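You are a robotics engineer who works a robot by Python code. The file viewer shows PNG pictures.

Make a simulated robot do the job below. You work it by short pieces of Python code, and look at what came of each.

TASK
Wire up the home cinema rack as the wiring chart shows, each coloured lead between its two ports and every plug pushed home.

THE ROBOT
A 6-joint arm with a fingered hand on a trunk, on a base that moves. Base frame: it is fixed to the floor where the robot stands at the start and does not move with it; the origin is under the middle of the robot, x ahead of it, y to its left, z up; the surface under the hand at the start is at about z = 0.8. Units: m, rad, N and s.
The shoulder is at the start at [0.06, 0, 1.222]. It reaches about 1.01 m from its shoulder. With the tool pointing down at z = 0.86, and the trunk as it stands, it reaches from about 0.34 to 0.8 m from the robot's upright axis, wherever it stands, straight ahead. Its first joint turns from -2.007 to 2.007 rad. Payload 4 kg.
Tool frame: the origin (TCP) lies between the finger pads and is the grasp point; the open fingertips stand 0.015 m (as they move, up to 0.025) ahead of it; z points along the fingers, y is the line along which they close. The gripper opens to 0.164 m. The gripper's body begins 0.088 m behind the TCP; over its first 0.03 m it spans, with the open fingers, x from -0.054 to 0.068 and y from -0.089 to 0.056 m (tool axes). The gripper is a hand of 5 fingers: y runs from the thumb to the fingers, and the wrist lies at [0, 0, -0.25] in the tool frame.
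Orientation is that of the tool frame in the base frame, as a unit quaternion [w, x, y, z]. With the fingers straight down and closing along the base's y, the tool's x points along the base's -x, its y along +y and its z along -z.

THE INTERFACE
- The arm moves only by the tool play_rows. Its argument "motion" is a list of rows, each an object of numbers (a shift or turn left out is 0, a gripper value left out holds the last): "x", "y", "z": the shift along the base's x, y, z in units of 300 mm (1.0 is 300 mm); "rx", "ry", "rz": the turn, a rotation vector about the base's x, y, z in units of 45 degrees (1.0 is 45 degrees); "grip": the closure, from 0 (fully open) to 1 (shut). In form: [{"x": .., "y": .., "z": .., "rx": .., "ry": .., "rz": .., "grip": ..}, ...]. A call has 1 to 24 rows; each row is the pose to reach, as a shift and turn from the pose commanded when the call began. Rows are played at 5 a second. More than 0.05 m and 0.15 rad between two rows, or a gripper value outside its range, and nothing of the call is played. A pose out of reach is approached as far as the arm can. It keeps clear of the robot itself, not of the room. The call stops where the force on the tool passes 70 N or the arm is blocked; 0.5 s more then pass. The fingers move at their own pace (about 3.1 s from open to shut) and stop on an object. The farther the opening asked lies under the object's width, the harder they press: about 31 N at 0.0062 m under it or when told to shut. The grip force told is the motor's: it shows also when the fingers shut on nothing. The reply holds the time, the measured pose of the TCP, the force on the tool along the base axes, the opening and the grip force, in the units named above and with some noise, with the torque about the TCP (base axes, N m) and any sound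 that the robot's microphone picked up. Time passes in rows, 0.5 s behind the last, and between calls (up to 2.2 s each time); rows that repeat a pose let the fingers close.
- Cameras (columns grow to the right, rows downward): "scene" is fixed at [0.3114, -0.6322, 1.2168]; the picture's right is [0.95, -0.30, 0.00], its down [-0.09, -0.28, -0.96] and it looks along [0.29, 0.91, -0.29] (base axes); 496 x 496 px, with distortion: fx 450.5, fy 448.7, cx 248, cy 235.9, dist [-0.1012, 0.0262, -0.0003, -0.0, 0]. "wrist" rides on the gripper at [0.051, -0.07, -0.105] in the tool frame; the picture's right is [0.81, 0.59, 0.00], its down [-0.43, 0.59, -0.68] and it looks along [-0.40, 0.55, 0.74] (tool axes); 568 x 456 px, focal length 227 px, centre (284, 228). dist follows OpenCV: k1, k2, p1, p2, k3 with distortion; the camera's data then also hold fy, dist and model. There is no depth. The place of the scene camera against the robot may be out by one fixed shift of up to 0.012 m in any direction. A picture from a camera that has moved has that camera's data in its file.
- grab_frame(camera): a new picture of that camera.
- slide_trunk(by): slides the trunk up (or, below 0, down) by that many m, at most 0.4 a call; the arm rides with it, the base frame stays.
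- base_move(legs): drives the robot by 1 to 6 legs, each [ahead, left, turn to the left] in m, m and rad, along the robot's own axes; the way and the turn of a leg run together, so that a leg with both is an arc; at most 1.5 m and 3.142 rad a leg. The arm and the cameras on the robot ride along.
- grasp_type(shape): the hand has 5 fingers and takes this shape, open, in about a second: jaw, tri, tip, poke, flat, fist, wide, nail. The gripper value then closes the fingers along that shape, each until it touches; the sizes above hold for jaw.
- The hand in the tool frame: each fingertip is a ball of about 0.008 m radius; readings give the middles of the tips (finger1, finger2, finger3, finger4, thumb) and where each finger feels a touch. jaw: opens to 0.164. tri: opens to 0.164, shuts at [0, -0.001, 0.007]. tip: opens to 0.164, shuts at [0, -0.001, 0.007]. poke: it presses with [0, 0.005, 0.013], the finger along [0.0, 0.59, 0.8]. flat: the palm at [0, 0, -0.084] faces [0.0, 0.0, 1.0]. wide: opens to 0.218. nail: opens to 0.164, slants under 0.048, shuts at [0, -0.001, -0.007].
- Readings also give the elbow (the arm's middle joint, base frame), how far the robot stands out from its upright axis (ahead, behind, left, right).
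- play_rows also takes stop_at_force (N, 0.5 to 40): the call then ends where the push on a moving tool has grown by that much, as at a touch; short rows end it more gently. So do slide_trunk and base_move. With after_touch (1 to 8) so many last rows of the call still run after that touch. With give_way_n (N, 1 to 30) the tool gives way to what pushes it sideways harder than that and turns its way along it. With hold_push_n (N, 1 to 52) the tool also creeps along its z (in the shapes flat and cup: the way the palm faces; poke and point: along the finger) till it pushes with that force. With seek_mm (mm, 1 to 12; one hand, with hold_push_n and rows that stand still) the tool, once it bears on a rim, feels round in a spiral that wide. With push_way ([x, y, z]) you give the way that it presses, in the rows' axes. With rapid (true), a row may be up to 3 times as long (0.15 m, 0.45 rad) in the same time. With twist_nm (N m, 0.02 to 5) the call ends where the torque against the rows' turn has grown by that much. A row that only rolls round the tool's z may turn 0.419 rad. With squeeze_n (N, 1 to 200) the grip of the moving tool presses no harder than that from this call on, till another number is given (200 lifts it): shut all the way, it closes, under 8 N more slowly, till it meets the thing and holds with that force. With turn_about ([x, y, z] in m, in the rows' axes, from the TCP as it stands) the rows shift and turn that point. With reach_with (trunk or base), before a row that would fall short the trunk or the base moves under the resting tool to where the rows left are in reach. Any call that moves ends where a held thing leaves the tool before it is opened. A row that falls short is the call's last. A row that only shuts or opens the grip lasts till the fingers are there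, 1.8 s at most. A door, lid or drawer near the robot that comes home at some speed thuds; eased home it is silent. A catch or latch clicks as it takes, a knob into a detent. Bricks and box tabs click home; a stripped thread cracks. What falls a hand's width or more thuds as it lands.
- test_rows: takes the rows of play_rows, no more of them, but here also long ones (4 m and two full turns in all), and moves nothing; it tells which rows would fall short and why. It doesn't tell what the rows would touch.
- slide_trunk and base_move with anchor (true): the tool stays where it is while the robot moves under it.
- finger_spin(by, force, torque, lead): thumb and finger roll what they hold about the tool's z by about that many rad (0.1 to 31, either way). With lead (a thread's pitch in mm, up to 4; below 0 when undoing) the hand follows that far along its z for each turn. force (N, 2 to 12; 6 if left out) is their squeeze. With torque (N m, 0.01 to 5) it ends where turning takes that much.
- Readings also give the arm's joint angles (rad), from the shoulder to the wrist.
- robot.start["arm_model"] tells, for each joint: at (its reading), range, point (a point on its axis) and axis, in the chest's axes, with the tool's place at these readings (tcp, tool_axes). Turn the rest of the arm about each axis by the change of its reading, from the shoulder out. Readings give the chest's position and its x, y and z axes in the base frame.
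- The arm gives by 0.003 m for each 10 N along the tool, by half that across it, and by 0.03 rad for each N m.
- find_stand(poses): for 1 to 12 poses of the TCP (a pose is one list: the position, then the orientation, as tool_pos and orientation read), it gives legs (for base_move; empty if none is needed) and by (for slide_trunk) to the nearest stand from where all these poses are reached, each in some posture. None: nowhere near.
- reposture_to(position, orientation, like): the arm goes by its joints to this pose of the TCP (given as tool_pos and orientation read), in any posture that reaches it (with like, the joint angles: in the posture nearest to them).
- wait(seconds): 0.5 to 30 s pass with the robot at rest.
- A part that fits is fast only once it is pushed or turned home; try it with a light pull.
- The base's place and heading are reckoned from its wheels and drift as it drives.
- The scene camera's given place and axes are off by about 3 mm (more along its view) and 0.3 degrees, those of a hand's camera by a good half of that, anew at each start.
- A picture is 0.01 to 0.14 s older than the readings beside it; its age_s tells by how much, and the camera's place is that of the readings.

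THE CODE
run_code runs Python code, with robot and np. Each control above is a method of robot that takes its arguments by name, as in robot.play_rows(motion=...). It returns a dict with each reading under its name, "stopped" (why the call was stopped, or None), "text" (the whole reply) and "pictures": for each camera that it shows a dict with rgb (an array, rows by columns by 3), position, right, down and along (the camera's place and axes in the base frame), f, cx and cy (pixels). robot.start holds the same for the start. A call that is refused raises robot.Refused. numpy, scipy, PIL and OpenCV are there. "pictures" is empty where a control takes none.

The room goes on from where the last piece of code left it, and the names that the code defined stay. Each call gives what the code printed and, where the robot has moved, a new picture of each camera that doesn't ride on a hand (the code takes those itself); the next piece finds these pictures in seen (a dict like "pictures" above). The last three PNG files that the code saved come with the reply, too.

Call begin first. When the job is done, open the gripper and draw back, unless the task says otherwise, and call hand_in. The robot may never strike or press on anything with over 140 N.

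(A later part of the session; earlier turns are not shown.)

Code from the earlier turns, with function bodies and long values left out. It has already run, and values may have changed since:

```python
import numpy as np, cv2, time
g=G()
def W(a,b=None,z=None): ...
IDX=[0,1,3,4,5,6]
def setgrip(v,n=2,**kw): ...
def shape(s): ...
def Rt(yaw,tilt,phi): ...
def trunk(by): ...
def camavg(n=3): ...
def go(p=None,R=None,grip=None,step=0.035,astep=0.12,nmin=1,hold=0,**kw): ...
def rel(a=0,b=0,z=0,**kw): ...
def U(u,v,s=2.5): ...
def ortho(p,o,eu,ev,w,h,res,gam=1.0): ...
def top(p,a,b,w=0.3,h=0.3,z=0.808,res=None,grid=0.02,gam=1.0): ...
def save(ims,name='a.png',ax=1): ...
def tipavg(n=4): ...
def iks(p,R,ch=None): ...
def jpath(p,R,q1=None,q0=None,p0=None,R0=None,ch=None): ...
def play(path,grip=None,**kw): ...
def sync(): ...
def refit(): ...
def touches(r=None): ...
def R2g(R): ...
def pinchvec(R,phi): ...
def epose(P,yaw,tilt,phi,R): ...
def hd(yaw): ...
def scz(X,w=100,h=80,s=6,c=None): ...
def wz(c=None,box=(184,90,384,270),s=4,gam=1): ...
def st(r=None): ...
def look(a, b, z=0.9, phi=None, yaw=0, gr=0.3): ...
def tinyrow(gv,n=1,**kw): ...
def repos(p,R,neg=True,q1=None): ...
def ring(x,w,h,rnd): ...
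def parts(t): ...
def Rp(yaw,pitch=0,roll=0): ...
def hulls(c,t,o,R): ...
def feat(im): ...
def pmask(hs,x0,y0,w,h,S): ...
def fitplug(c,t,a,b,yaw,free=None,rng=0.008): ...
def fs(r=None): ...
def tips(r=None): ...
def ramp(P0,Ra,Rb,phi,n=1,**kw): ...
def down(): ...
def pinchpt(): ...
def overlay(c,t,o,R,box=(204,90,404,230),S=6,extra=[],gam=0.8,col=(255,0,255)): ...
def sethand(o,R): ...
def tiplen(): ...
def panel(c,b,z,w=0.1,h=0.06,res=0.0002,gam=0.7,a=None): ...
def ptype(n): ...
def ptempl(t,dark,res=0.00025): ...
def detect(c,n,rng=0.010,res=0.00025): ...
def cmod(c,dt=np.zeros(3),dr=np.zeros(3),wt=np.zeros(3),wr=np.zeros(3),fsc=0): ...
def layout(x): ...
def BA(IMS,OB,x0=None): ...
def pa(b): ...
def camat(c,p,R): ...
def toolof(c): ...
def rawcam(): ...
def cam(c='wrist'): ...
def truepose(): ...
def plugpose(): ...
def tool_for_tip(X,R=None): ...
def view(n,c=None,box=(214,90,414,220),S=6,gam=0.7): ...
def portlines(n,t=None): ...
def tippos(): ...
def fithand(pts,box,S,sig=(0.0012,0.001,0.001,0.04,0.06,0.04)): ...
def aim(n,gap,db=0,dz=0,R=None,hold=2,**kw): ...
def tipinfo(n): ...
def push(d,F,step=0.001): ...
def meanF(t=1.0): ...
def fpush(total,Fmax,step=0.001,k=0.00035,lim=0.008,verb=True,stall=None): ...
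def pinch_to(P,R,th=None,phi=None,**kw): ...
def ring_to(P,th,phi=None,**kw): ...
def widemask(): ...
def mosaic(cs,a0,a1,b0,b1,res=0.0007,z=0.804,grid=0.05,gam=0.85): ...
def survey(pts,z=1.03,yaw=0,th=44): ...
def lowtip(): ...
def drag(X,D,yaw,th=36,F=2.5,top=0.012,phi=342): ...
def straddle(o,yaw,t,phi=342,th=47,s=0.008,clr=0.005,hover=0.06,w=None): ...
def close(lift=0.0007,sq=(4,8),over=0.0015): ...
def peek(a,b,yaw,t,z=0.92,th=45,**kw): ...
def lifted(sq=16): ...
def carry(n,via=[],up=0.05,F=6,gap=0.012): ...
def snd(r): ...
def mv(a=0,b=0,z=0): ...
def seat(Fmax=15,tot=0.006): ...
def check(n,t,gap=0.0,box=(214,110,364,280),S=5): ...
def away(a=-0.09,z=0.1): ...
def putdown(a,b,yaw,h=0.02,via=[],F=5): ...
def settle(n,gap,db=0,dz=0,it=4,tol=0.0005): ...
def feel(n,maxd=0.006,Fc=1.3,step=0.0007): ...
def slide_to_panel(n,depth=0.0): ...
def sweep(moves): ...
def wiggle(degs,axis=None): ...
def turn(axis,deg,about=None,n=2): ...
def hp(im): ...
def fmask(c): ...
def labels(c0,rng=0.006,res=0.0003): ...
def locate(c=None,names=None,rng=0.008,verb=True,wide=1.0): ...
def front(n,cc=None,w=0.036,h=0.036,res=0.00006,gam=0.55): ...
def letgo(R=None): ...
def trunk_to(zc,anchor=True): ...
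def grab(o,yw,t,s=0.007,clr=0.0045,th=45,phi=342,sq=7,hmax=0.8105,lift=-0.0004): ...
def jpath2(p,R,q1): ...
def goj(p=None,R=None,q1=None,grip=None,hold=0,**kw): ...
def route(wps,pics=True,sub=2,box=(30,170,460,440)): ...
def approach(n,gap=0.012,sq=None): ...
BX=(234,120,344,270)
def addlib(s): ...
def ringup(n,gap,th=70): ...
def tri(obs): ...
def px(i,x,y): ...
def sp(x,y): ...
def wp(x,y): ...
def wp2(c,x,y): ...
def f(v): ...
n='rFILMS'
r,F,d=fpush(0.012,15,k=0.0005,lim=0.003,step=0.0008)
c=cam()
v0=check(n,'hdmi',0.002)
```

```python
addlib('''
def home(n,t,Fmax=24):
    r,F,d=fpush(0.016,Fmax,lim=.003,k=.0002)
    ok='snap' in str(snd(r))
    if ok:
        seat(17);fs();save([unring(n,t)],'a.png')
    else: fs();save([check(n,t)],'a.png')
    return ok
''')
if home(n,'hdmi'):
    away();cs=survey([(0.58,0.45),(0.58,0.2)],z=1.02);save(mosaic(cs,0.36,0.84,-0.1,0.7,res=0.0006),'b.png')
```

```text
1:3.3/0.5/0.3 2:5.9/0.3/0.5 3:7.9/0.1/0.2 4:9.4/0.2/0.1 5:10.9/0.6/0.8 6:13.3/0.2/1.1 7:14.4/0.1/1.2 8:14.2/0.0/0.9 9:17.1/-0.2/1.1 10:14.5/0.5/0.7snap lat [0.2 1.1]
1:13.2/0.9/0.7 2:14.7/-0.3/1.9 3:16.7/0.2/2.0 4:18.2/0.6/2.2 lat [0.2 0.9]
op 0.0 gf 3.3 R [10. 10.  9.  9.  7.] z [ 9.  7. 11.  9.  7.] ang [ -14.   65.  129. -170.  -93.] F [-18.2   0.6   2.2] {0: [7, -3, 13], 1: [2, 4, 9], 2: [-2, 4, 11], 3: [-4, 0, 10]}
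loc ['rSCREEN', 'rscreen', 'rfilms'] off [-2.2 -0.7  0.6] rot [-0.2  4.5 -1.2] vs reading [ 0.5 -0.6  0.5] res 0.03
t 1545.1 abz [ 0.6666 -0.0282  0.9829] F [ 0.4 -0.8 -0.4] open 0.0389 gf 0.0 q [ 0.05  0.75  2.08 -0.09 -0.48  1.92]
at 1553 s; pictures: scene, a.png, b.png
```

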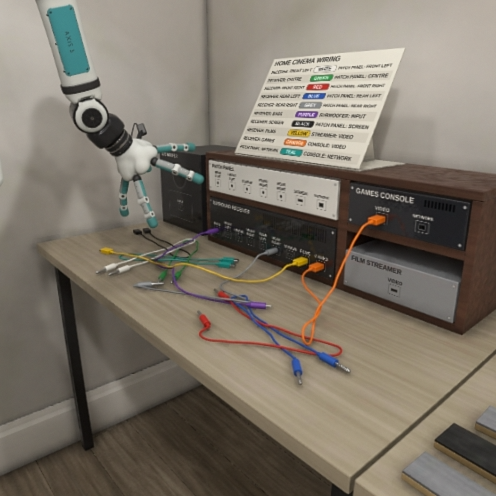

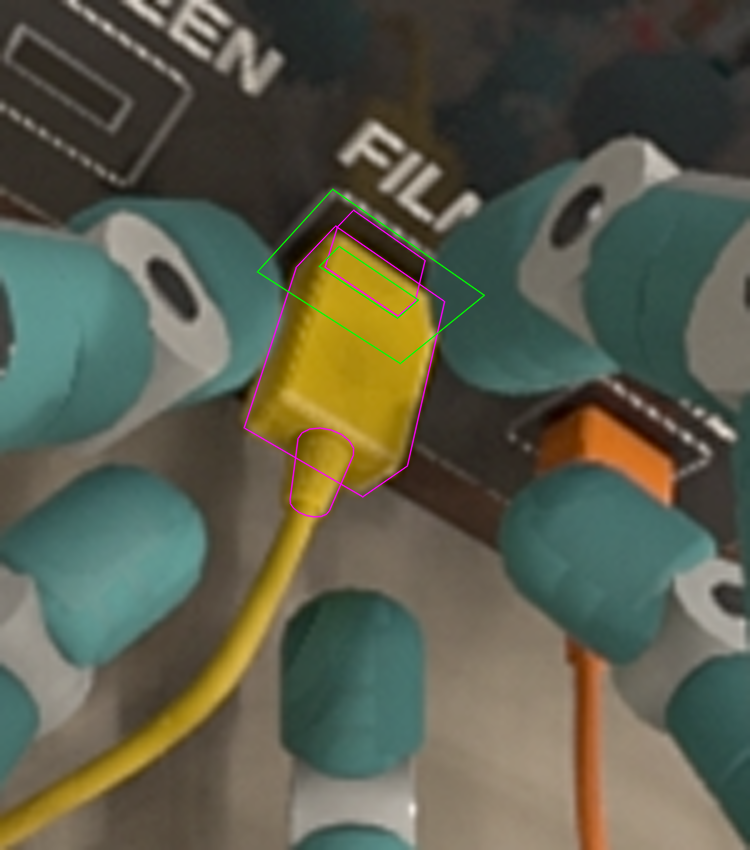

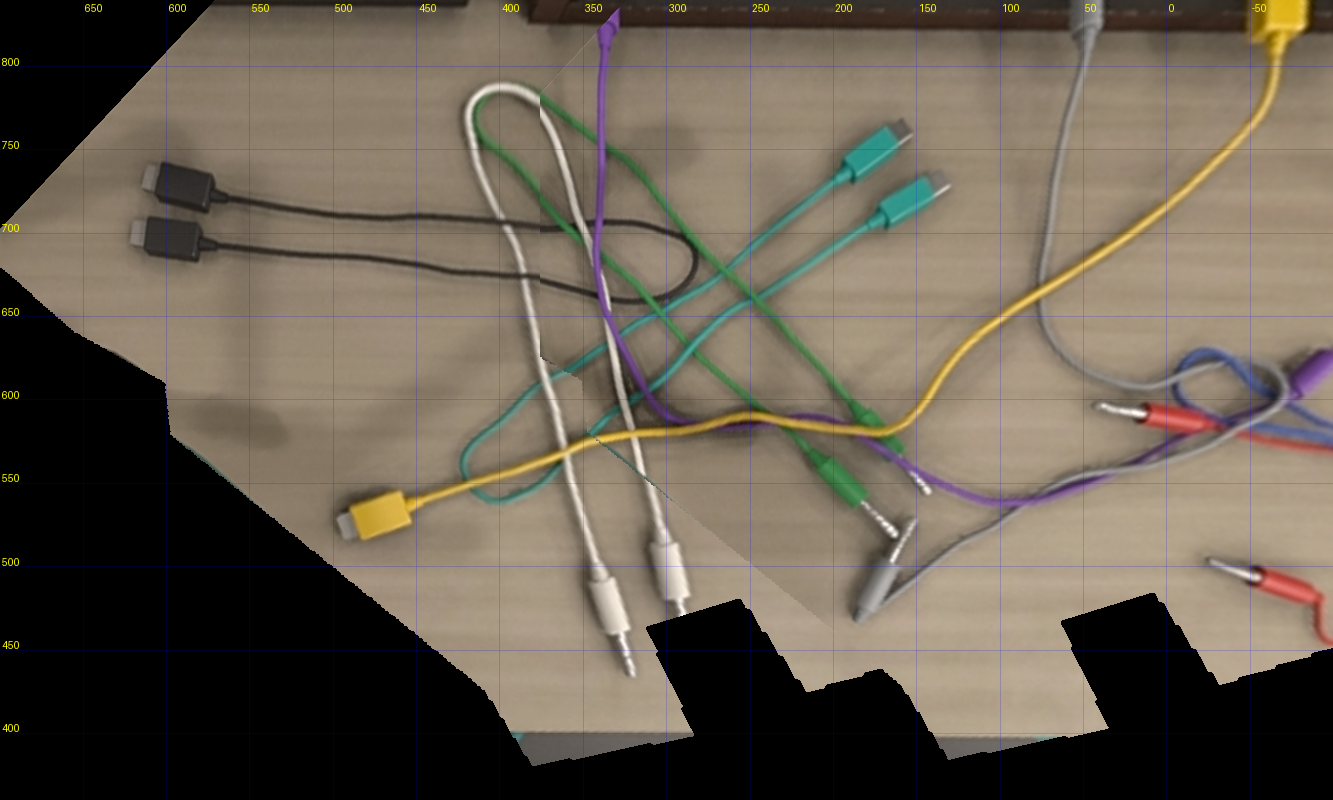

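```python
for a,b,z,yw in [(0.53,0.47,0.82,108),(0.52,0.35,1.0,90),(0.50,0.15,1.1,65),(0.50,-0.05,1.12,40),(0.52,-0.25,1.05,15),(0.6,-0.33,0.95,0),(0.72,-0.29,0.87,0),(0.79,-0.277,0.857,0),(0.79,-0.277,0.857,-5)]:
    print((a,b,z,yw),[q[IDX].round(2).tolist() for q in iks(W(a,b,z),Rt(yw,45,270)) if q[5]<0])
print([q[IDX].round(2).tolist() for q in iks(W(0.765,-0.277,0.849),Rt(0,70,270))])
```

```text
(0.53, 0.47, 0.82, 108) [[-0.53, 1.42, 1.16, -1.92, -0.83, -2.35]]
(0.52, 0.35, 1.0, 90) [[-0.37, 0.79, 1.9, -1.7, -0.73, -2.48]]
(0.5, 0.15, 1.1, 65) [[0.02, 0.33, 2.36, -1.66, -0.71, -2.48]]
(0.5, -0.05, 1.12, 40) [[0.49, 0.24, 2.42, -1.72, -0.73, -2.43]]
(0.52, -0.25, 1.05, 15) [[0.79, 0.55, 2.19, -1.51, -0.67, -2.55]]
(0.6, -0.33, 0.95, 0) [[0.73, 0.91, 1.85, -1.14, -0.55, -2.64]]
(0.72, -0.29, 0.87, 0) [[0.53, 1.21, 1.46, -1.03, -0.44, -2.56]]
(0.79, -0.277, 0.857, 0) [[0.46, 1.35, 1.18, -1.24, -0.34, -2.26]]
(0.79, -0.277, 0.857, -5) [[0.43, 1.34, 1.21, -1.02, -0.29, -2.4]]
[[0.52, 1.49, 1.26, -0.66, -0.9, -2.89], [0.52, 1.49, 1.26, 2.48, 0.9, 0.25]]
at 1553 s; pictures: none, as the robot has not moved
```

```python
addlib('''
def peek(a,b,yaw,t,z=0.92,th=45,phi=342,**kw):
    if g.p[2]<z-0.03: go(g.p+[0,0,z-0.03-g.p[2]],step=0.02)
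    if g.last['shape']!='jaw': shape('jaw')
    goj(W(a,b,z)+0.01*hd(yaw),Rt(yaw,th,phi),grip=0.3,hold=3,squeeze_n=200)
    c=cam();g.c=c;return fitplug(c,t,a,b,yaw,**kw)
def bx(): return (234,120,344,270) if g.phi==342 else (224,120,334,270)
''')
shape('jaw');setgrip(0.5,1,squeeze_n=200)
repos(W(0.53,0.42,1.0),Rt(105,45,270));st()
o,yw=peek(0.531,0.472,108,'hdmi',phi=270);v=g.vis
ok=grab(o,yw,'hdmi',sq=16,phi=270,s=0.006);st();save([v,g.v0,g.v1],'a.png')
```

```text
t 1561.8 abz [0.5315 0.4207 0.9986] F [ 0.  -1.4  0. ] open 0.0812 gf 0.0 q [-0.46  0.92  1.6  -1.98 -0.86 -2.29]
fit hdmi rear [0.5375 0.4572 0.806 ] yaw 110.0 q 0.85 {}
STOP: stopped in row 14: the force on the tool changed by as much as was asked; the commanded pose now lies on the row's line, as far along as the tool got
pinch height 0.8087
op 0.0589 gf 0.1 R [39. 38. 38. 39. 38.] z [6. 7. 6. 7. 7.] ang [ -18.   53.  126. -162.  -89.] F [ 0.1 -0.4  1.7] {1: [22, 39, 10], 2: [-22, 39, 11]}
op 0.0416 gf 1.8 R [27. 27. 27. 24. 26.] z [6. 6. 5. 5. 5.] ang [ -18.   52.  130. -160.  -90.] F [1.  0.3 1.3] {1: [12, 22, 7], 2: [-12, 23, 7]}
op 0.0415 gf 2.1 R [27. 27. 27. 24. 26.] z [6. 6. 5. 5. 5.] ang [ -18.   52.  130. -160.  -90.] F [ 0.1 -0.1  0.6] {1: [11, 22, 6], 2: [-12, 24, 7]}
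op 0.0399 gf 4.5 R [23. 25. 26. 22. 24.] z [4. 5. 5. 4. 5.] ang [ -17.   49.  129. -163.  -90.] F [ 0.1 -0.1  0.3] {1: [11, 19, 4], 2: [-10, 19, 5]}
op 0.0347 gf 15.7 R [11. 17. 19.  7. 14.] z [-1.  1.  2. -3. -0.] ang [ -21.   33.  148. -160.  -90.] F [-0.3 -0.1 -0.1] {0: [9, -2, 3], 1: [9, 9, 2], 2: [-12, 9, 2], 3: [-4, -1, 2]}
t 1588.8 abz [0.5331 0.4724 0.8582] F [-0.3 -0.1 -0.1] open 0.0347 gf 15.7 q [-0.53  1.33  1.22 -1.97 -0.86 -2.33]
  touch [[0.0087, -0.0016, 0.0034], [0.0092, 0.0087, 0.0015], [-0.012, 0.0092, 0.0015], [-0.0044, -0.0006, 0.0017], None]
at 1589 s; pictures: scene, a.png
```

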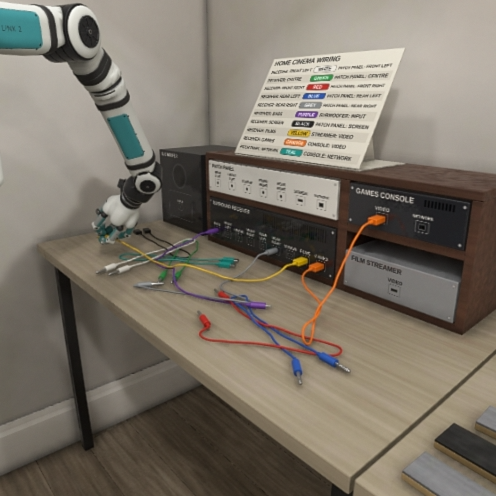

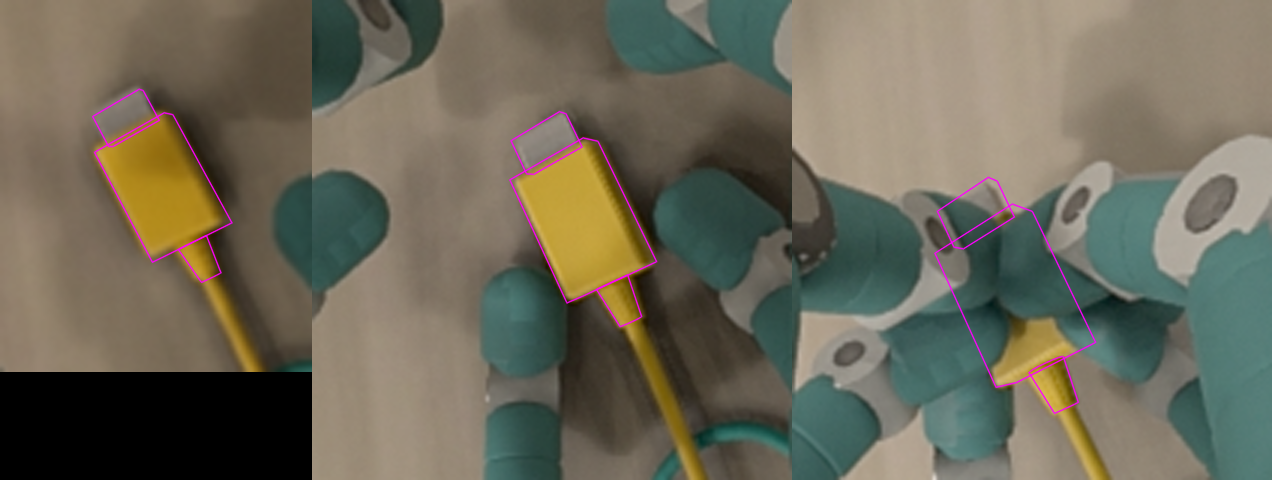

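```python
route([(0.54,0.38,0.98,92),(0.50,0.22,1.13,70),(0.50,0.0,1.20,45),(0.50,-0.24,1.17,20),(0.52,-0.40,1.03,-5),(0.62,-0.38,0.92,-5)],box=(60,150,480,420));fs()
```

```text
(0.54, 0.38, 0.98) F [0.6 0.9 0.2] op 0.0342 [1, 2, 3] 
(0.5, 0.22, 1.13) F [ 0.1 -0.1 -0.6] op 0.0342 [1, 2, 3] 
(0.5, 0.0, 1.2) F [ 0.3  0.4 -0.4] op 0.0342 [1, 2, 3] 
(0.5, -0.24, 1.17) F [-0.4 -0.2 -0.5] op 0.0342 [1, 2, 3] 
(0.52, -0.4, 1.03) F [ 0.6 -0.1 -1.1] op 0.0342 [1, 2, 3] 
(0.62, -0.38, 0.92) F [-0.2 -0.1 -0.5] op 0.0342 [1, 2, 3] 
op 0.0342 gf 16.3 R [10. 18. 18.  7. 14.] z [-2.  1.  2. -3. -0.] ang [ -17.   33.  152. -160.  -90.] F [-0.2 -0.1 -0.5] {1: [10, 8, 1], 2: [-12, 9, 2], 3: [-3, -1, 1]}
at 1617 s; pictures: scene, a.png
```

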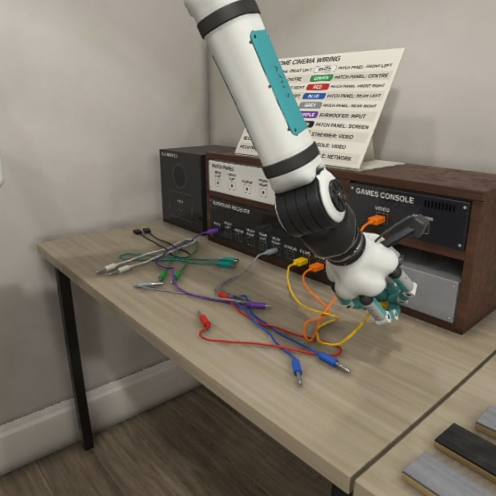

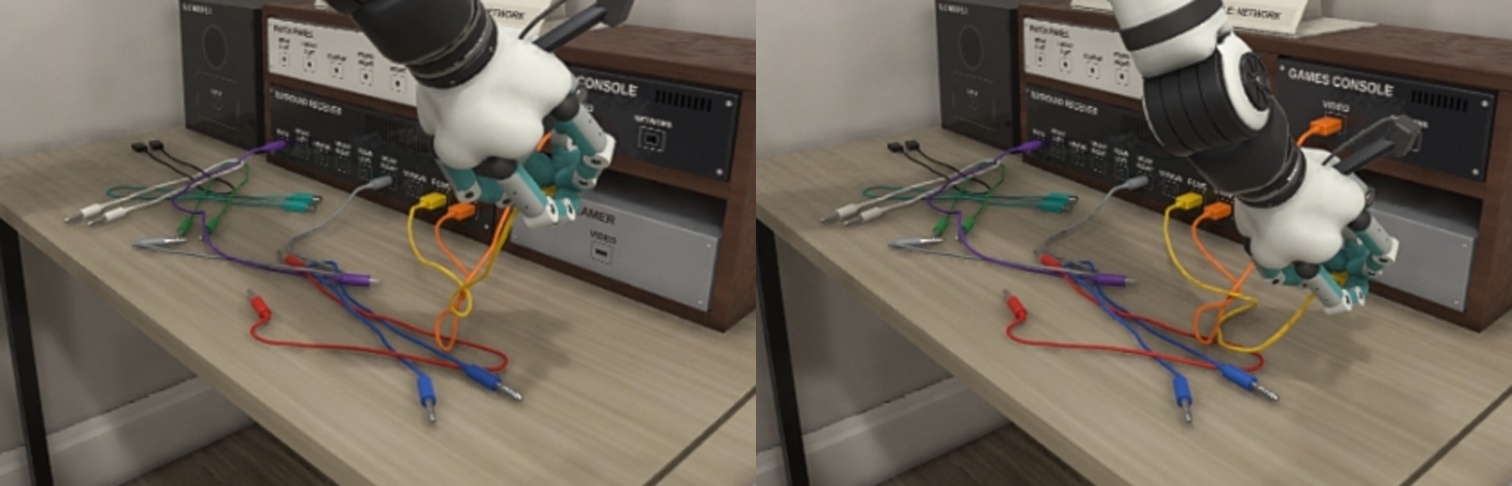

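```python
BX=bx();n='sVID'
goj(W(0.70,-0.32,0.875),Rt(0,45,270));approach(n,0.010);fs()
```

```text
loc ['sVID'] off [0.4 1.2 0.3] rot [-0.8  2.7 -4.3] vs reading [ 0.5 -0.4  0.2] res 0.01
loc ['sVID'] off [ 0.   1.2 -0.5] rot [-1.   4.4 -6.1] vs reading [ 0.1 -0.3 -0. ] res 0.00
tip rel. port mm [-10.4  -0.   -0.8] yaw -0.5 pitch -0.1
t 1625.8 abz [ 0.7799 -0.2787  0.8578] F [ 0.1 -0.1 -0.5] open 0.0206 gf 16.5 q [ 0.46  1.32  1.24 -1.15 -0.35 -2.35]
  touch [None, [0.0108, 0.0073, 0.004], [-0.0112, 0.0066, 0.0039], None, None]
op 0.0206 gf 16.5 R [ 7. 17. 18.  4. 11.] z [ 1.  4.  4. -0.  2.] ang [  -8.   26.  152. -173.  -88.] F [ 0.1 -0.1 -0.5] {1: [11, 7, 4], 2: [-11, 7, 4]}
at 1626 s; pictures: scene, a.png
```

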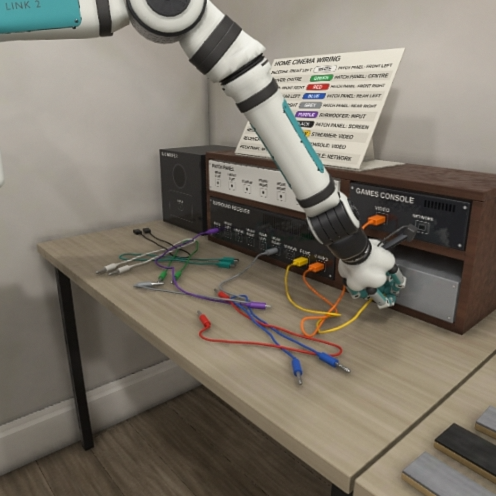

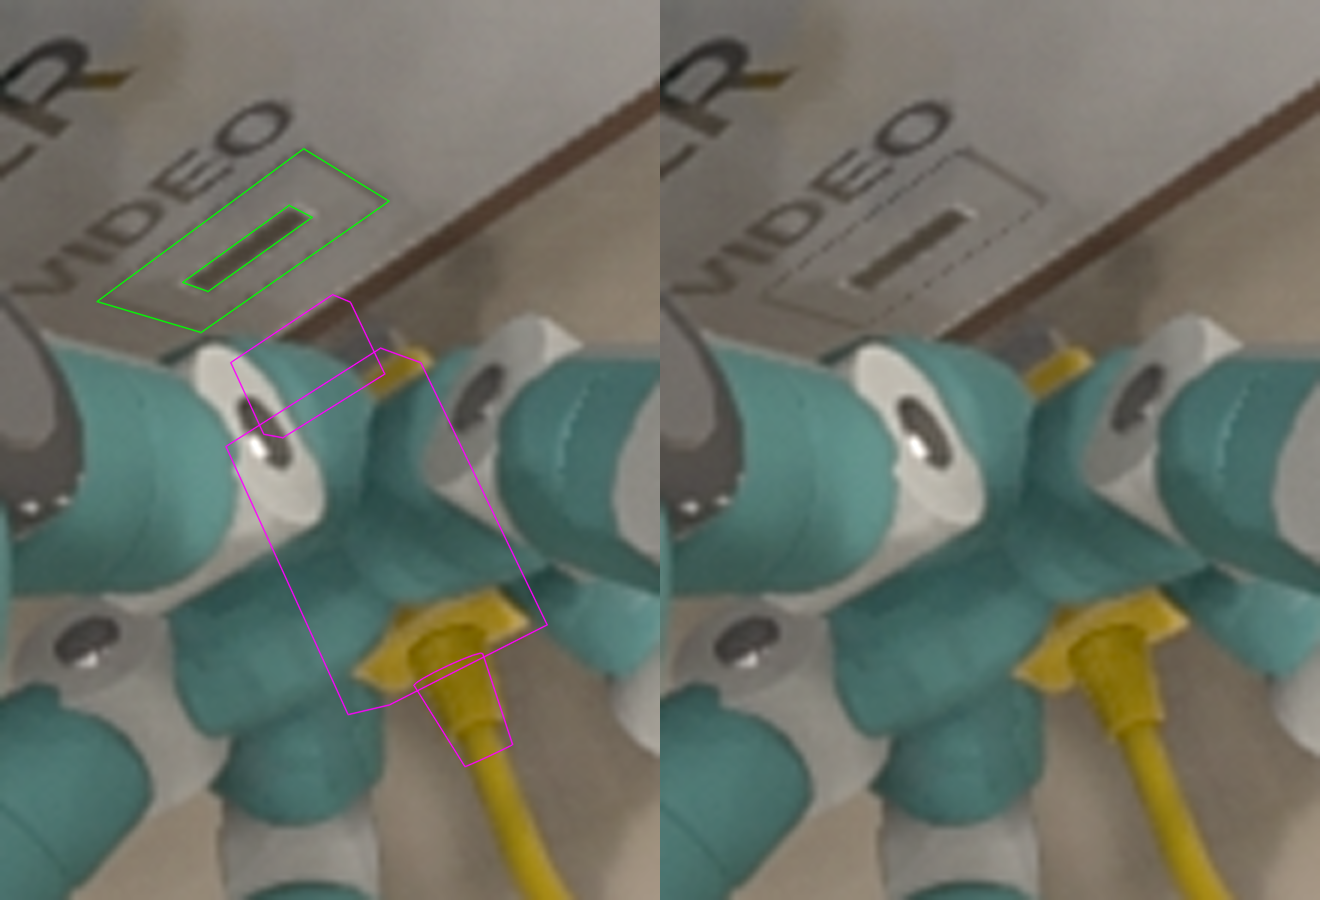

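```python
ho0,hR0=g.ho.copy(),g.hR.copy()
fithand([((0,.01025,.0055),355,674),((0,-.01025,.0055),491,590),((0,-.01025,-.0055),528,622),((.032,-.01025,.0055),414,349),((.032,-.01025,-.0055),432,363),((.041,-.007,.00225),372,316),((-.010,0,0),477,728)],BX[:2],6,sig=(0.004,0.002,0.003,0.05,0.4,0.08))
tipinfo(n);print('pinch in plug frame',(g.hR.T@(pinchpt()-g.ho)*1e3).round(1),[(g.hR.T@(np.array(t)-g.ho)*1e3).round(1) for t in g.last['touch'] if t])
save([view(n,g.c,BX,6),scz(g.p,70,70,10,seen['scene'])],'a.png')
```

```text
shift mm [  4.    3.5 -12.4] roll,down,left deg [ 1.6  9.9 -1.2] res [-1.6  0.1  1.8  1.4  1.4 -1.7 -1.6  0.1  1.7  2.3 -0.7 -1.4 -0.9 -0.8]
tip rel. port mm [ -6.9   2.8 -19.3] yaw -1.7 pitch -10.0
pinch in plug frame [ 2.6 -3.9 15.2] [array([  3.3, -14.8,  15.9]), array([ 3.2,  7.2, 15.9])]
at 1626 s; pictures: a.png
```

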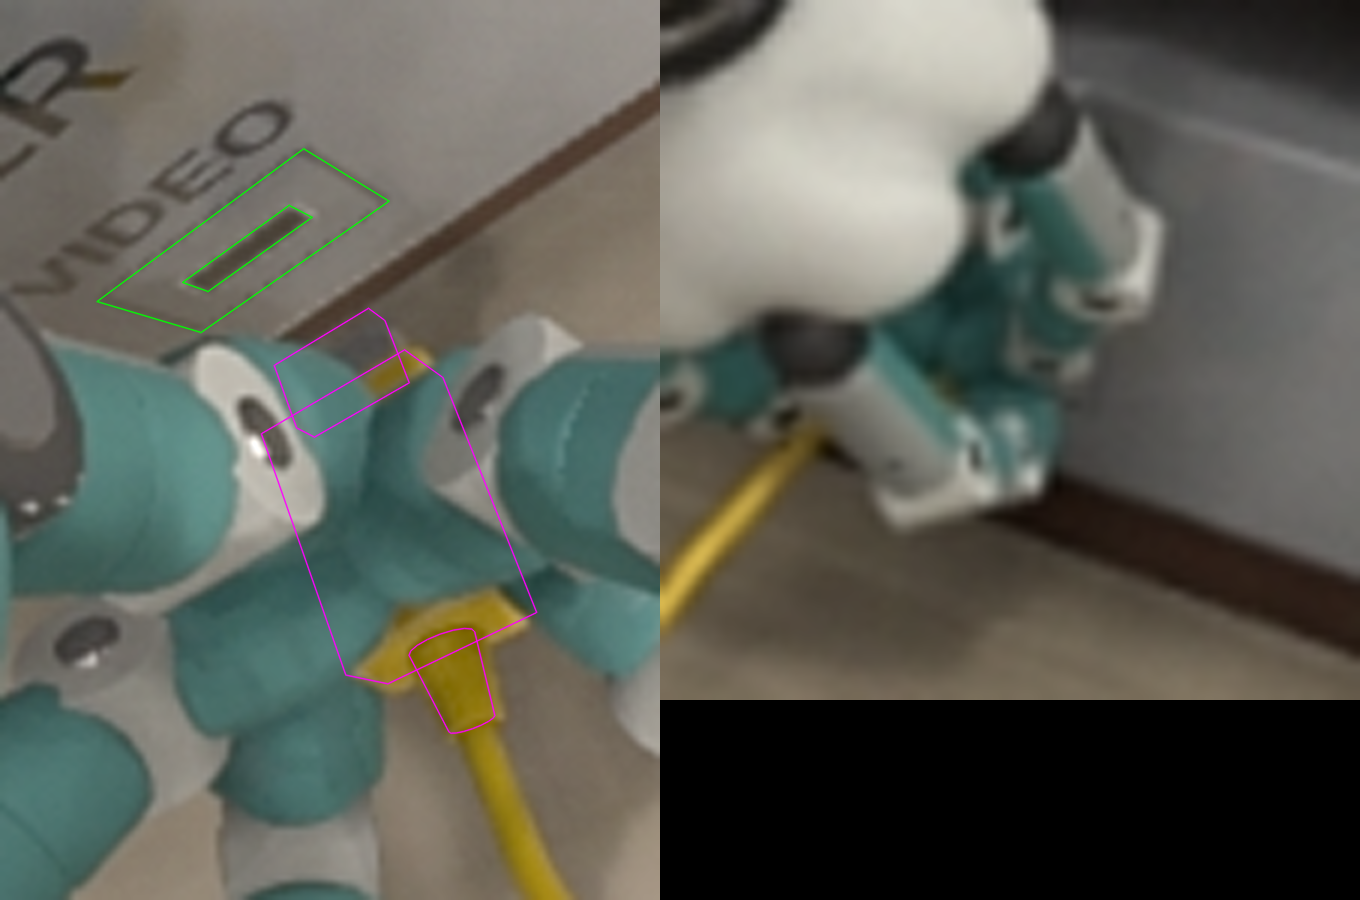

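```python
addlib('''
def repinch():
    """put the model plug's point (s,0,-0.001) on the present pinch point"""
    g.ho=pinchpt()-g.hR@np.array([g.s,0,0.0015])
''')
g.ho,g.hR=ho0.copy(),hR0.copy();repinch();e=0.0006
fithand([((0,.01025-e,.0055-e),355,674),((0,-.01025+e,.0055-e),491,590),((0,-.01025+e,-.0055+e),528,622),((.032,-.01025+e,.0055-e),414,349),((.032,-.01025+e,-.0055+e),432,363),((.041,-.007,.00225),372,316),((-.010,0,0),477,728)],BX[:2],6,sig=(0.004,0.0002,0.0004,0.05,0.4,0.08))
tipinfo(n);print('pinch in plug frame',(g.hR.T@(pinchpt()-g.ho)*1e3).round(1),[(g.hR.T@(np.array(t)-g.ho)*1e3).round(1) for t in g.last['touch'] if t])
save([view(n,g.c,BX,6)],'a.png')
```

```text
shift mm [-1.4 -0.1 -1.2] roll,down,left deg [ 1.5 18.5  1.8] res [-2.2  0.6  1.4 -0.   1.9 -1.  -2.1 -1.   1.7  2.8 -0.4 -1.7 -0.8  0.6]
tip rel. port mm [-10.4   0.2 -11.6] yaw 1.5 pitch -18.5
pinch in plug frame [6.4 0.2 3. ] [array([  6.5, -10.8,   3.7]), array([ 7.4, 11.2,  4. ])]
at 1626 s; pictures: a.png
```

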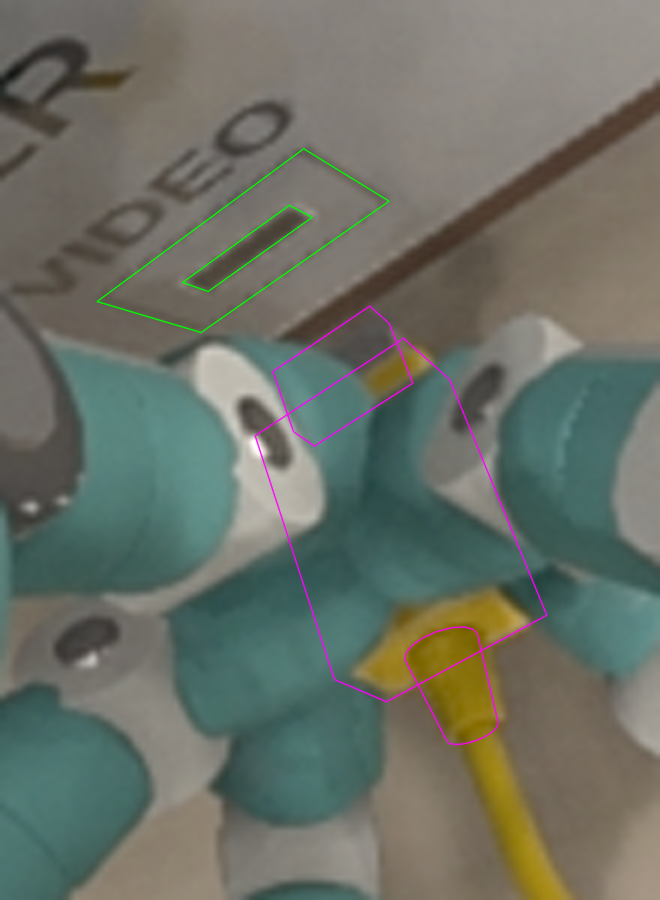

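```python
fithand([((.032,-.01025+e,.0055-e),412,349),((.041,-.007,.00225),372,316),((-.010,0,0),477,728),((0,0,0),446,650)],BX[:2],6,sig=(0.002,0.0002,0.0003,0.01,0.1,0.03))
tipinfo(n);rel(a=-0.008,z=0.008);aim(n,0.018,hold=2);locate();settle(n,0.007);c=cam();fs();st()
save([view(n,c,BX,6),wz(c,BX,6,0.7),scz(g.p,60,70,10)],'a.png')
```

```text
shift mm [-0.4 -0.3 -0.3] roll,down,left deg [0.3 2.5 1. ] res [-0.9  0.1  0.6 -0.1 -0.2  0.5 -0.2 -0.3]
tip rel. port mm [-11.3   0.6 -13.2] yaw 2.7 pitch -21.0
loc ['sVID'] off [ 0.7  1.4 -1.3] rot [ 0.7  4.3 -4.4] vs reading [-0.1  1.   0.2] res 0.01
tip rel. port mm [-6.4  0.1  0.1] yaw -0.4 pitch 0.0
op 0.0193 gf 15.9 R [ 7. 18. 18.  4. 11.] z [ 1.  6.  5. -0.  4.] ang [  -8.   26.  153. -173.  -89.] F [ 0.2  0.1 -0.2] {1: [10, 7, 4], 2: [-12, 7, 4]}
t 1633.1 abz [ 0.7774 -0.2774  0.8575] F [ 0.2  0.1 -0.2] open 0.0193 gf 15.9 q [ 0.48  1.42  1.3  -0.56 -0.79 -2.94]
  touch [None, [0.0102, 0.0068, 0.0043], [-0.0117, 0.007, 0.0042], None, None]
at 1634 s; pictures: scene, a.png
```

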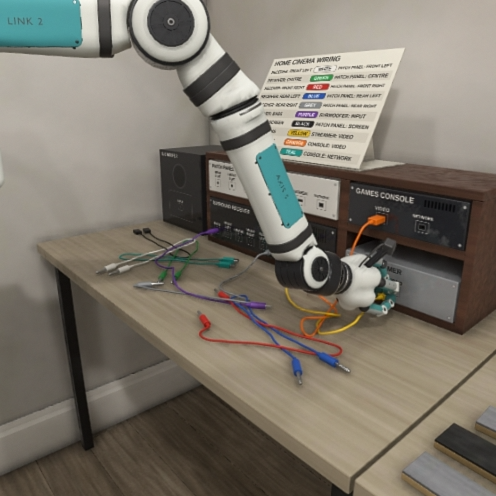

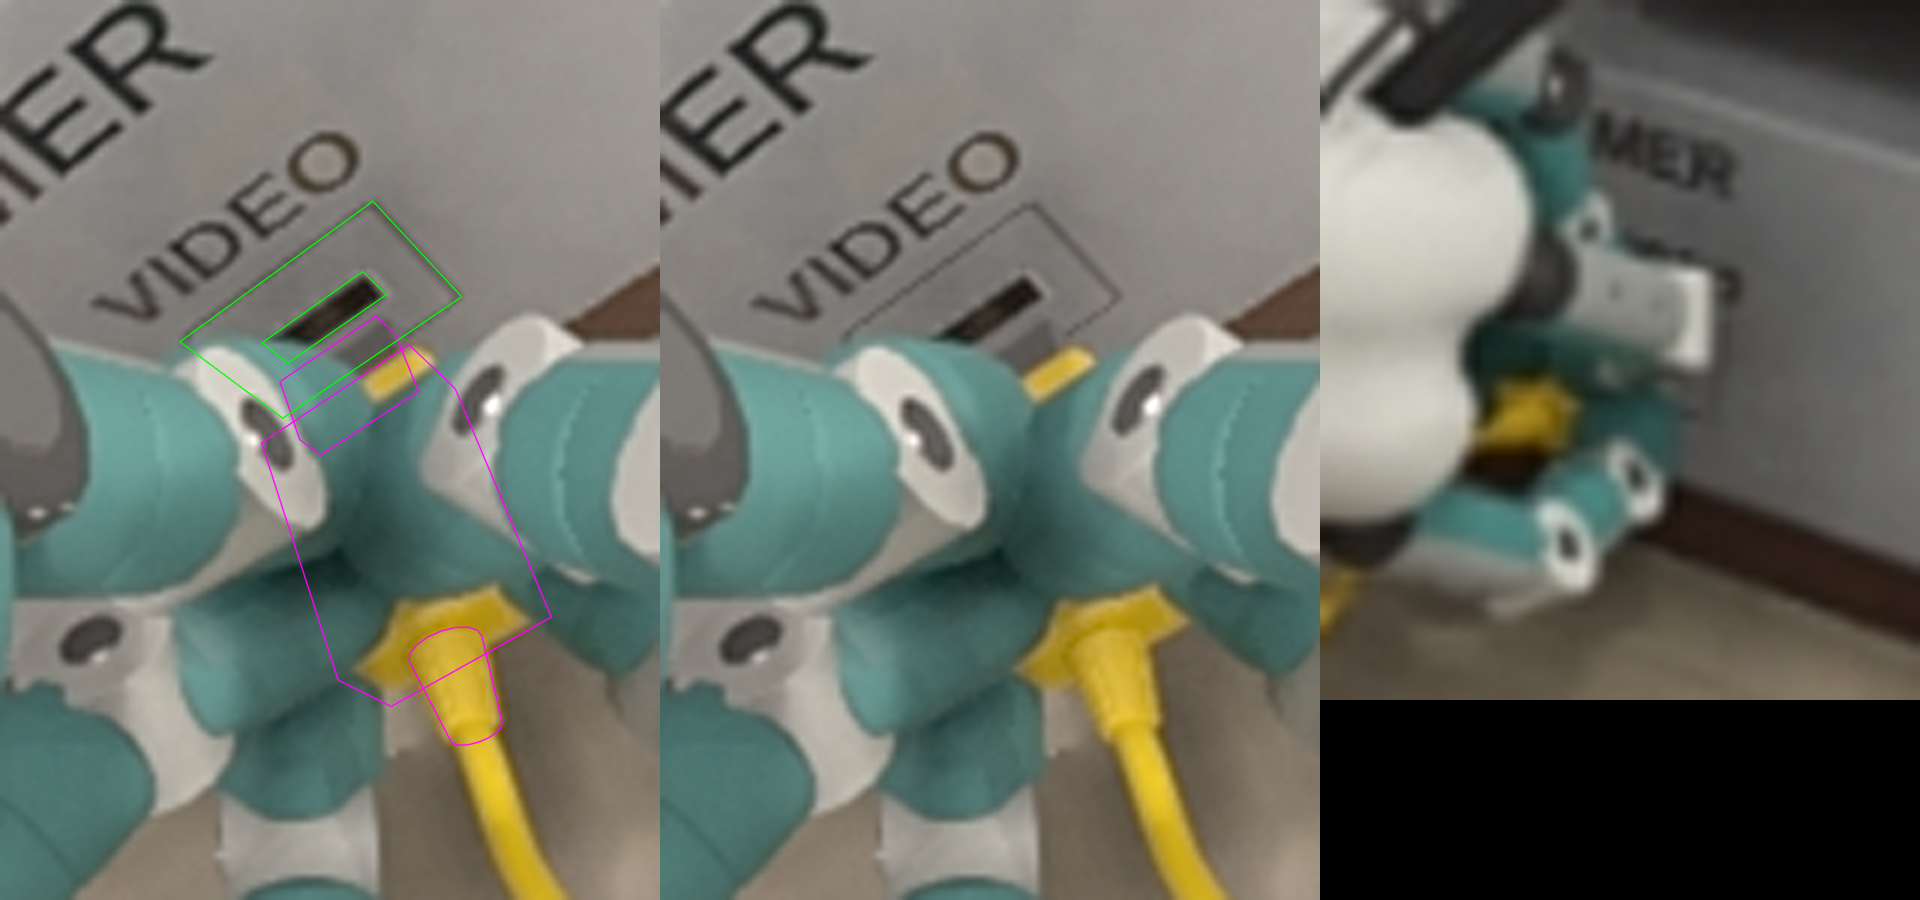

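```python
settle(n,0.003);d,F=feel(n)
save([view(n,g.c,BX,6),front(n,gam=0.8)],'a.png');fs();st()
```

```text
tip rel. port mm [-2.9  0.1 -0.1] yaw -0.5 pitch 0.1
-2.2:0.1/-0.1/0.0 -1.5:0.0/-0.4/0.1 -0.8:0.1/-0.5/-0.0 -0.1:1.3/0.4/-0.2 0.6:2.2/0.8/0.3
loc ['svid'] off [-0.6  1.4 -0.4] rot [-1.2 -0.7 -1.4] vs reading [0.3 0.  0.3] res 0.01
tip rel. port mm [ 0.4 -0.1 -0.2] yaw -0.5 pitch 0.1
op 0.0193 gf 16.5 R [ 7. 18. 18.  4. 11.] z [ 1.  6.  5. -1.  4.] ang [ -8.  26. 153. 176. -89.] F [-2.2  0.8  0.3] {1: [11, 7, 4], 2: [-12, 8, 4]}
t 1645.3 abz [ 0.7837 -0.2772  0.858 ] F [-2.2  0.8  0.3] open 0.0193 gf 16.5 q [ 0.48  1.43  1.28 -0.55 -0.78 -2.93]
  touch [None, [0.0112, 0.007, 0.0038], [-0.0118, 0.0076, 0.0036], None, None]
at 1646 s; pictures: scene, a.png
```

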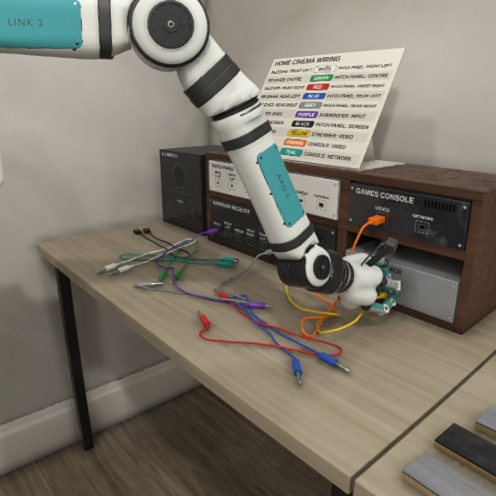

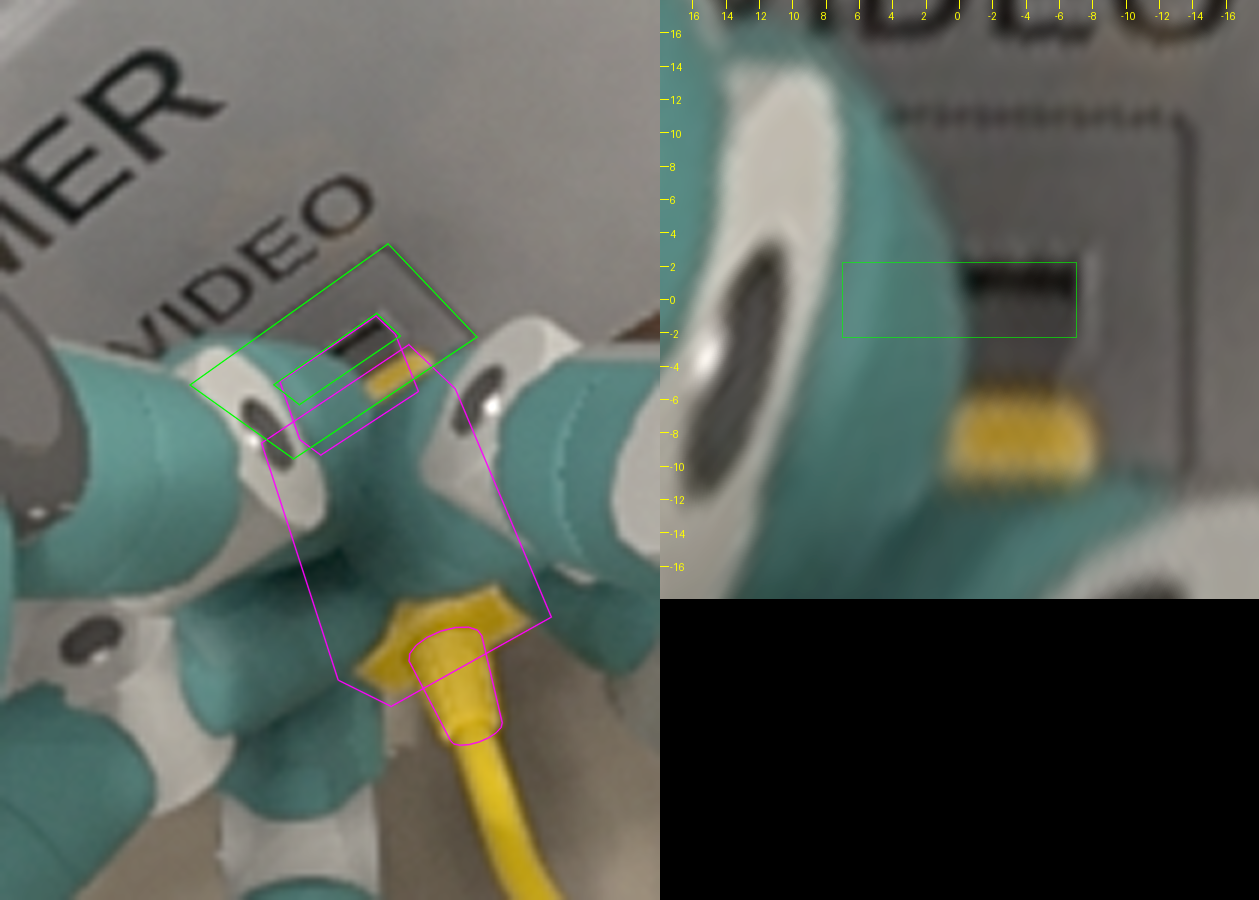

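```python
sweep([(-1.8,0,0.0),(0,0.1,1.9),(1.2,0,0),(0.8,0,0)])
r,F,d=fpush(0.004,6,k=0.0005,lim=0.003,step=0.0008)
c=cam();locate(c);tipinfo(n);save([view(n,c,BX,6),front(n,gam=0.8)],'a.png');fs()
```

```text
-1.8,+0.0,+0.0:0.3/-0.1/0.1  +0.0,+0.1,+1.9:-0.0/-0.4/-0.2  +1.2,+0.0,+0.0:2.1/0.3/0.3  +0.8,+0.0,+0.0:2.3/0.5/0.3
1:3.7/0.2/0.6 2:3.7/0.6/0.5 2:3.9/0.1/0.7 3:5.3/0.1/1.0 4:5.3/1.0/0.5 lat [0.3 1.3]
loc ['svid'] off [-2.9  1.7 -0.7] rot [-1.1  0.5 -3. ] vs reading [-0.2 -0.5 -0.4] res 0.01
tip rel. port mm [2.2 0.6 2.7] yaw -0.6 pitch 0.1
op 0.0193 gf 16.1 R [ 7. 18. 18.  4. 11.] z [ 1.  6.  5. -1.  4.] ang [ -8.  26. 153. 176. -89.] F [-5.3  1.   0.5] {1: [11, 7, 4], 2: [-12, 7, 5]}
at 1660 s; pictures: scene, a.png
```

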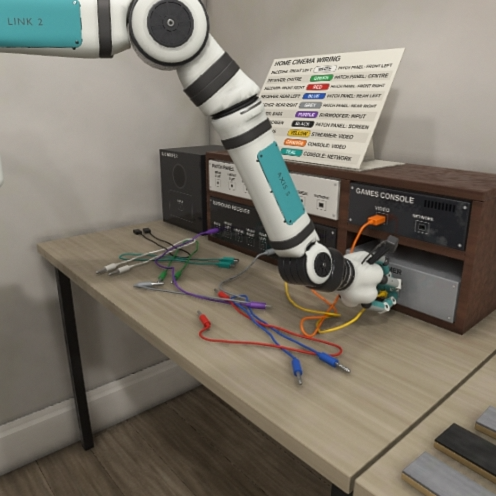

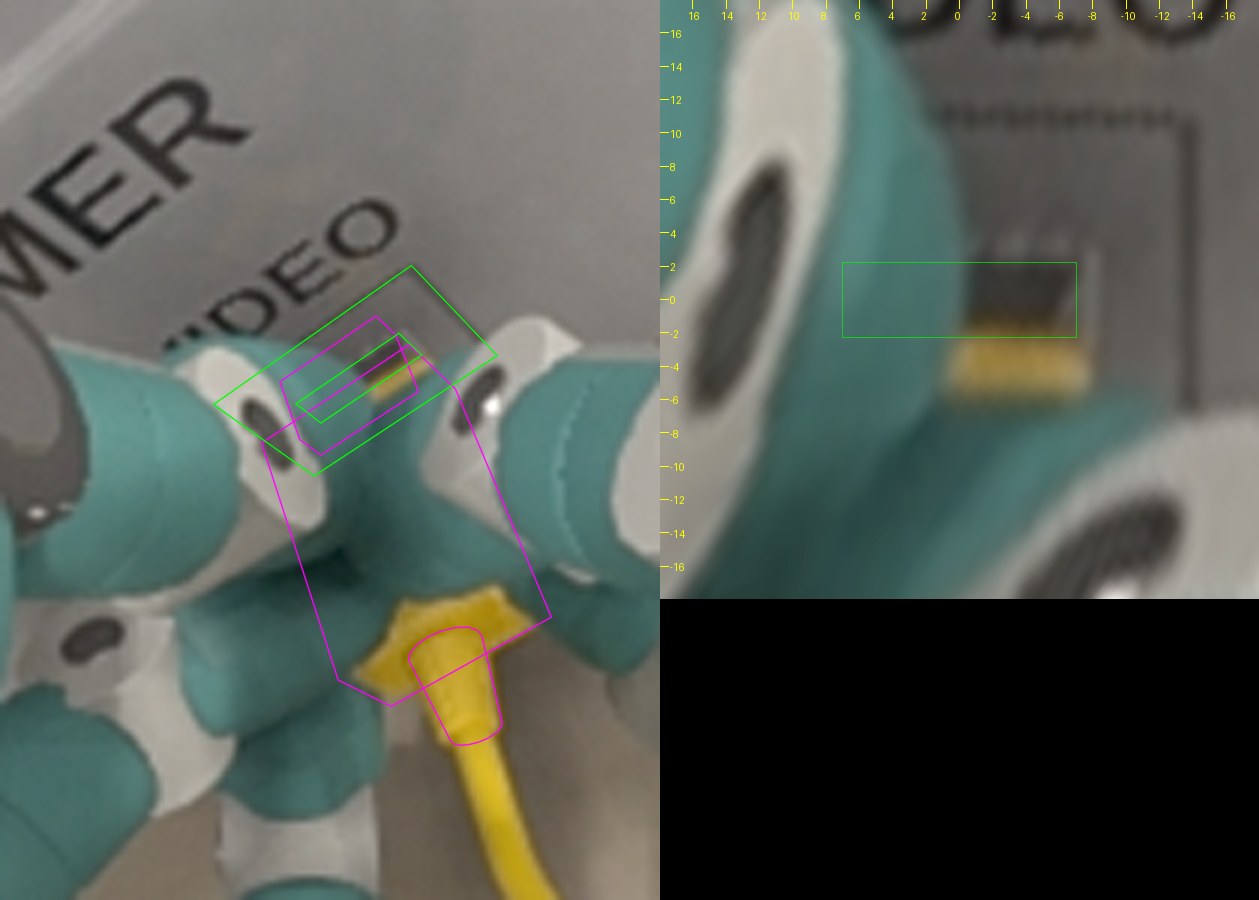

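```python
r,F,d=fpush(0.016,18,k=0.0003,lim=0.003,step=0.0009)
if snd(r): seat(15)
fs();c=cam();locate(c);tipinfo(n);save([view(n,c,BX,6)],'a.png')
```

```text
1:5.7/0.8/0.9 2:7.4/0.7/1.2 3:8.7/0.6/1.6 4:8.9/0.5/1.6 4:10.1/0.4/1.7 5:8.0/0.2/1.2 6:9.3/0.3/0.3 7:9.5/-0.0/0.3 8:11.9/-0.1/1.8 9:12.5/-0.2/1.5 10:14.5/-0.5/1.7 11:15.7/0.4/2.2 11:15.9/0.6/1.8 12:15.9/-1.4/0.4 13:16.4/0.3/1.8 14:17.2/0.3/1.9 15:16.6/-0.6/1.1 16:16.5/-0.8/1.5 16:15.3/-0.4/1.6 lat [0.3 3. ]
op 0.0196 gf 16.0 R [ 7. 18. 17.  4. 11.] z [ 1.  4.  2. -1.  4.] ang [  -8.   28.  157. -178.  -89.] F [-15.3  -0.4   1.6] {1: [12, 6, 4], 2: [-11, 6, 2]}
no ports seen
tip rel. port mm [18.7  0.8  5.7] yaw -0.6 pitch 0.1
at 1689 s; pictures: scene, a.png
```

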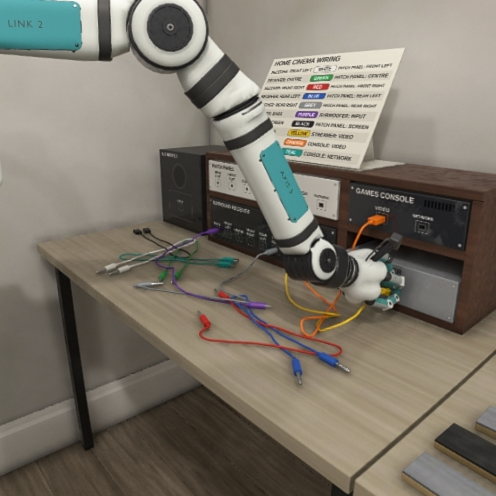

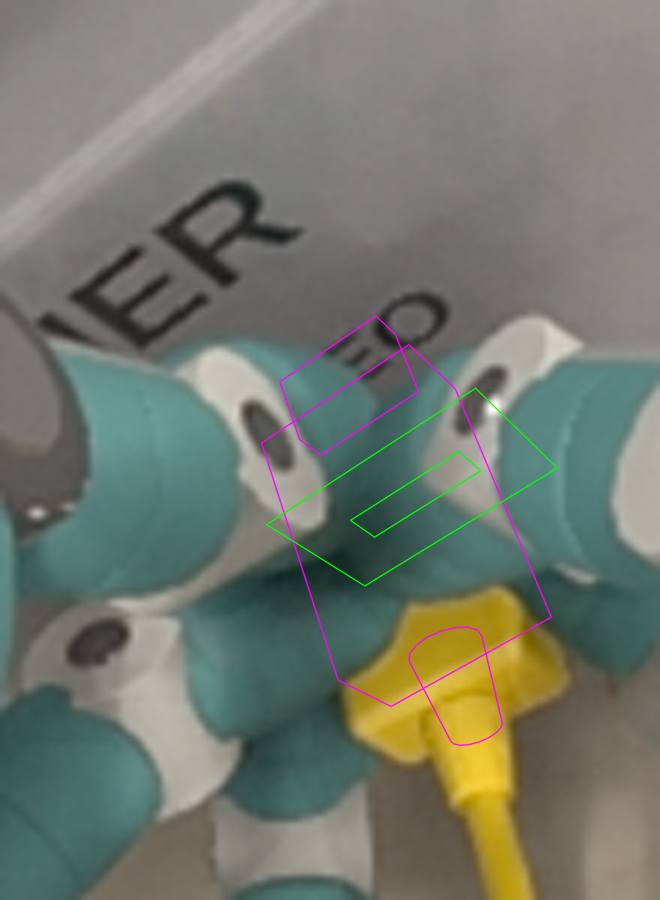

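```python
mv(a=-0.004);letgo();v0=check(n,'hdmi',0.002)
ringup(n,0.003);save([v0,check(n,'hdmi',0.002)],'a.png');st()
```

```text
op 0.0475 gf 0.1 R [31. 33. 33. 32. 33.] z [7. 7. 7. 6. 6.] ang [ -18.   53.  126. -162.  -91.] F [ 0.2 -0.2  0.2] {}
loc ['svid'] off [-0.9  2.2  0.1] rot [-1.2  0.3 -3.5] vs reading [ 0.2 -0.3  0.2] res 0.01
no ports seen
op 0.0168 gf 0.0 R [16. 16. 15. 17. 16.] z [6. 7. 6. 7. 6.] ang [ -18.   57.  128. -162.  -90.] F [0.1 0.1 0.1] {}
op 0.0006 gf 3.0 R [ 9.  8.  7. 13. 12.] z [11. 11. 10.  8.  8.] ang [ -42.   44.  142. -155.  -91.] F [-1.2 -0.1  0. ] {3: [-6, -3, 10]}
loc ['svid'] off [-3.2  1.7 -0.1] rot [-1.7  0.7 -3. ] vs reading [ 0.5 -0.5  0.4] res 0.02
t 1701.0 abz [ 0.7628 -0.2778  0.8486] F [-1.2 -0.1  0. ] open 0.0006 gf 3.0 q [ 0.52  1.48  1.28 -0.64 -0.9  -2.91]
  touch [None, None, None, [-0.0063, -0.0029, 0.0098], None]
at 1701 s; pictures: scene, a.png
```

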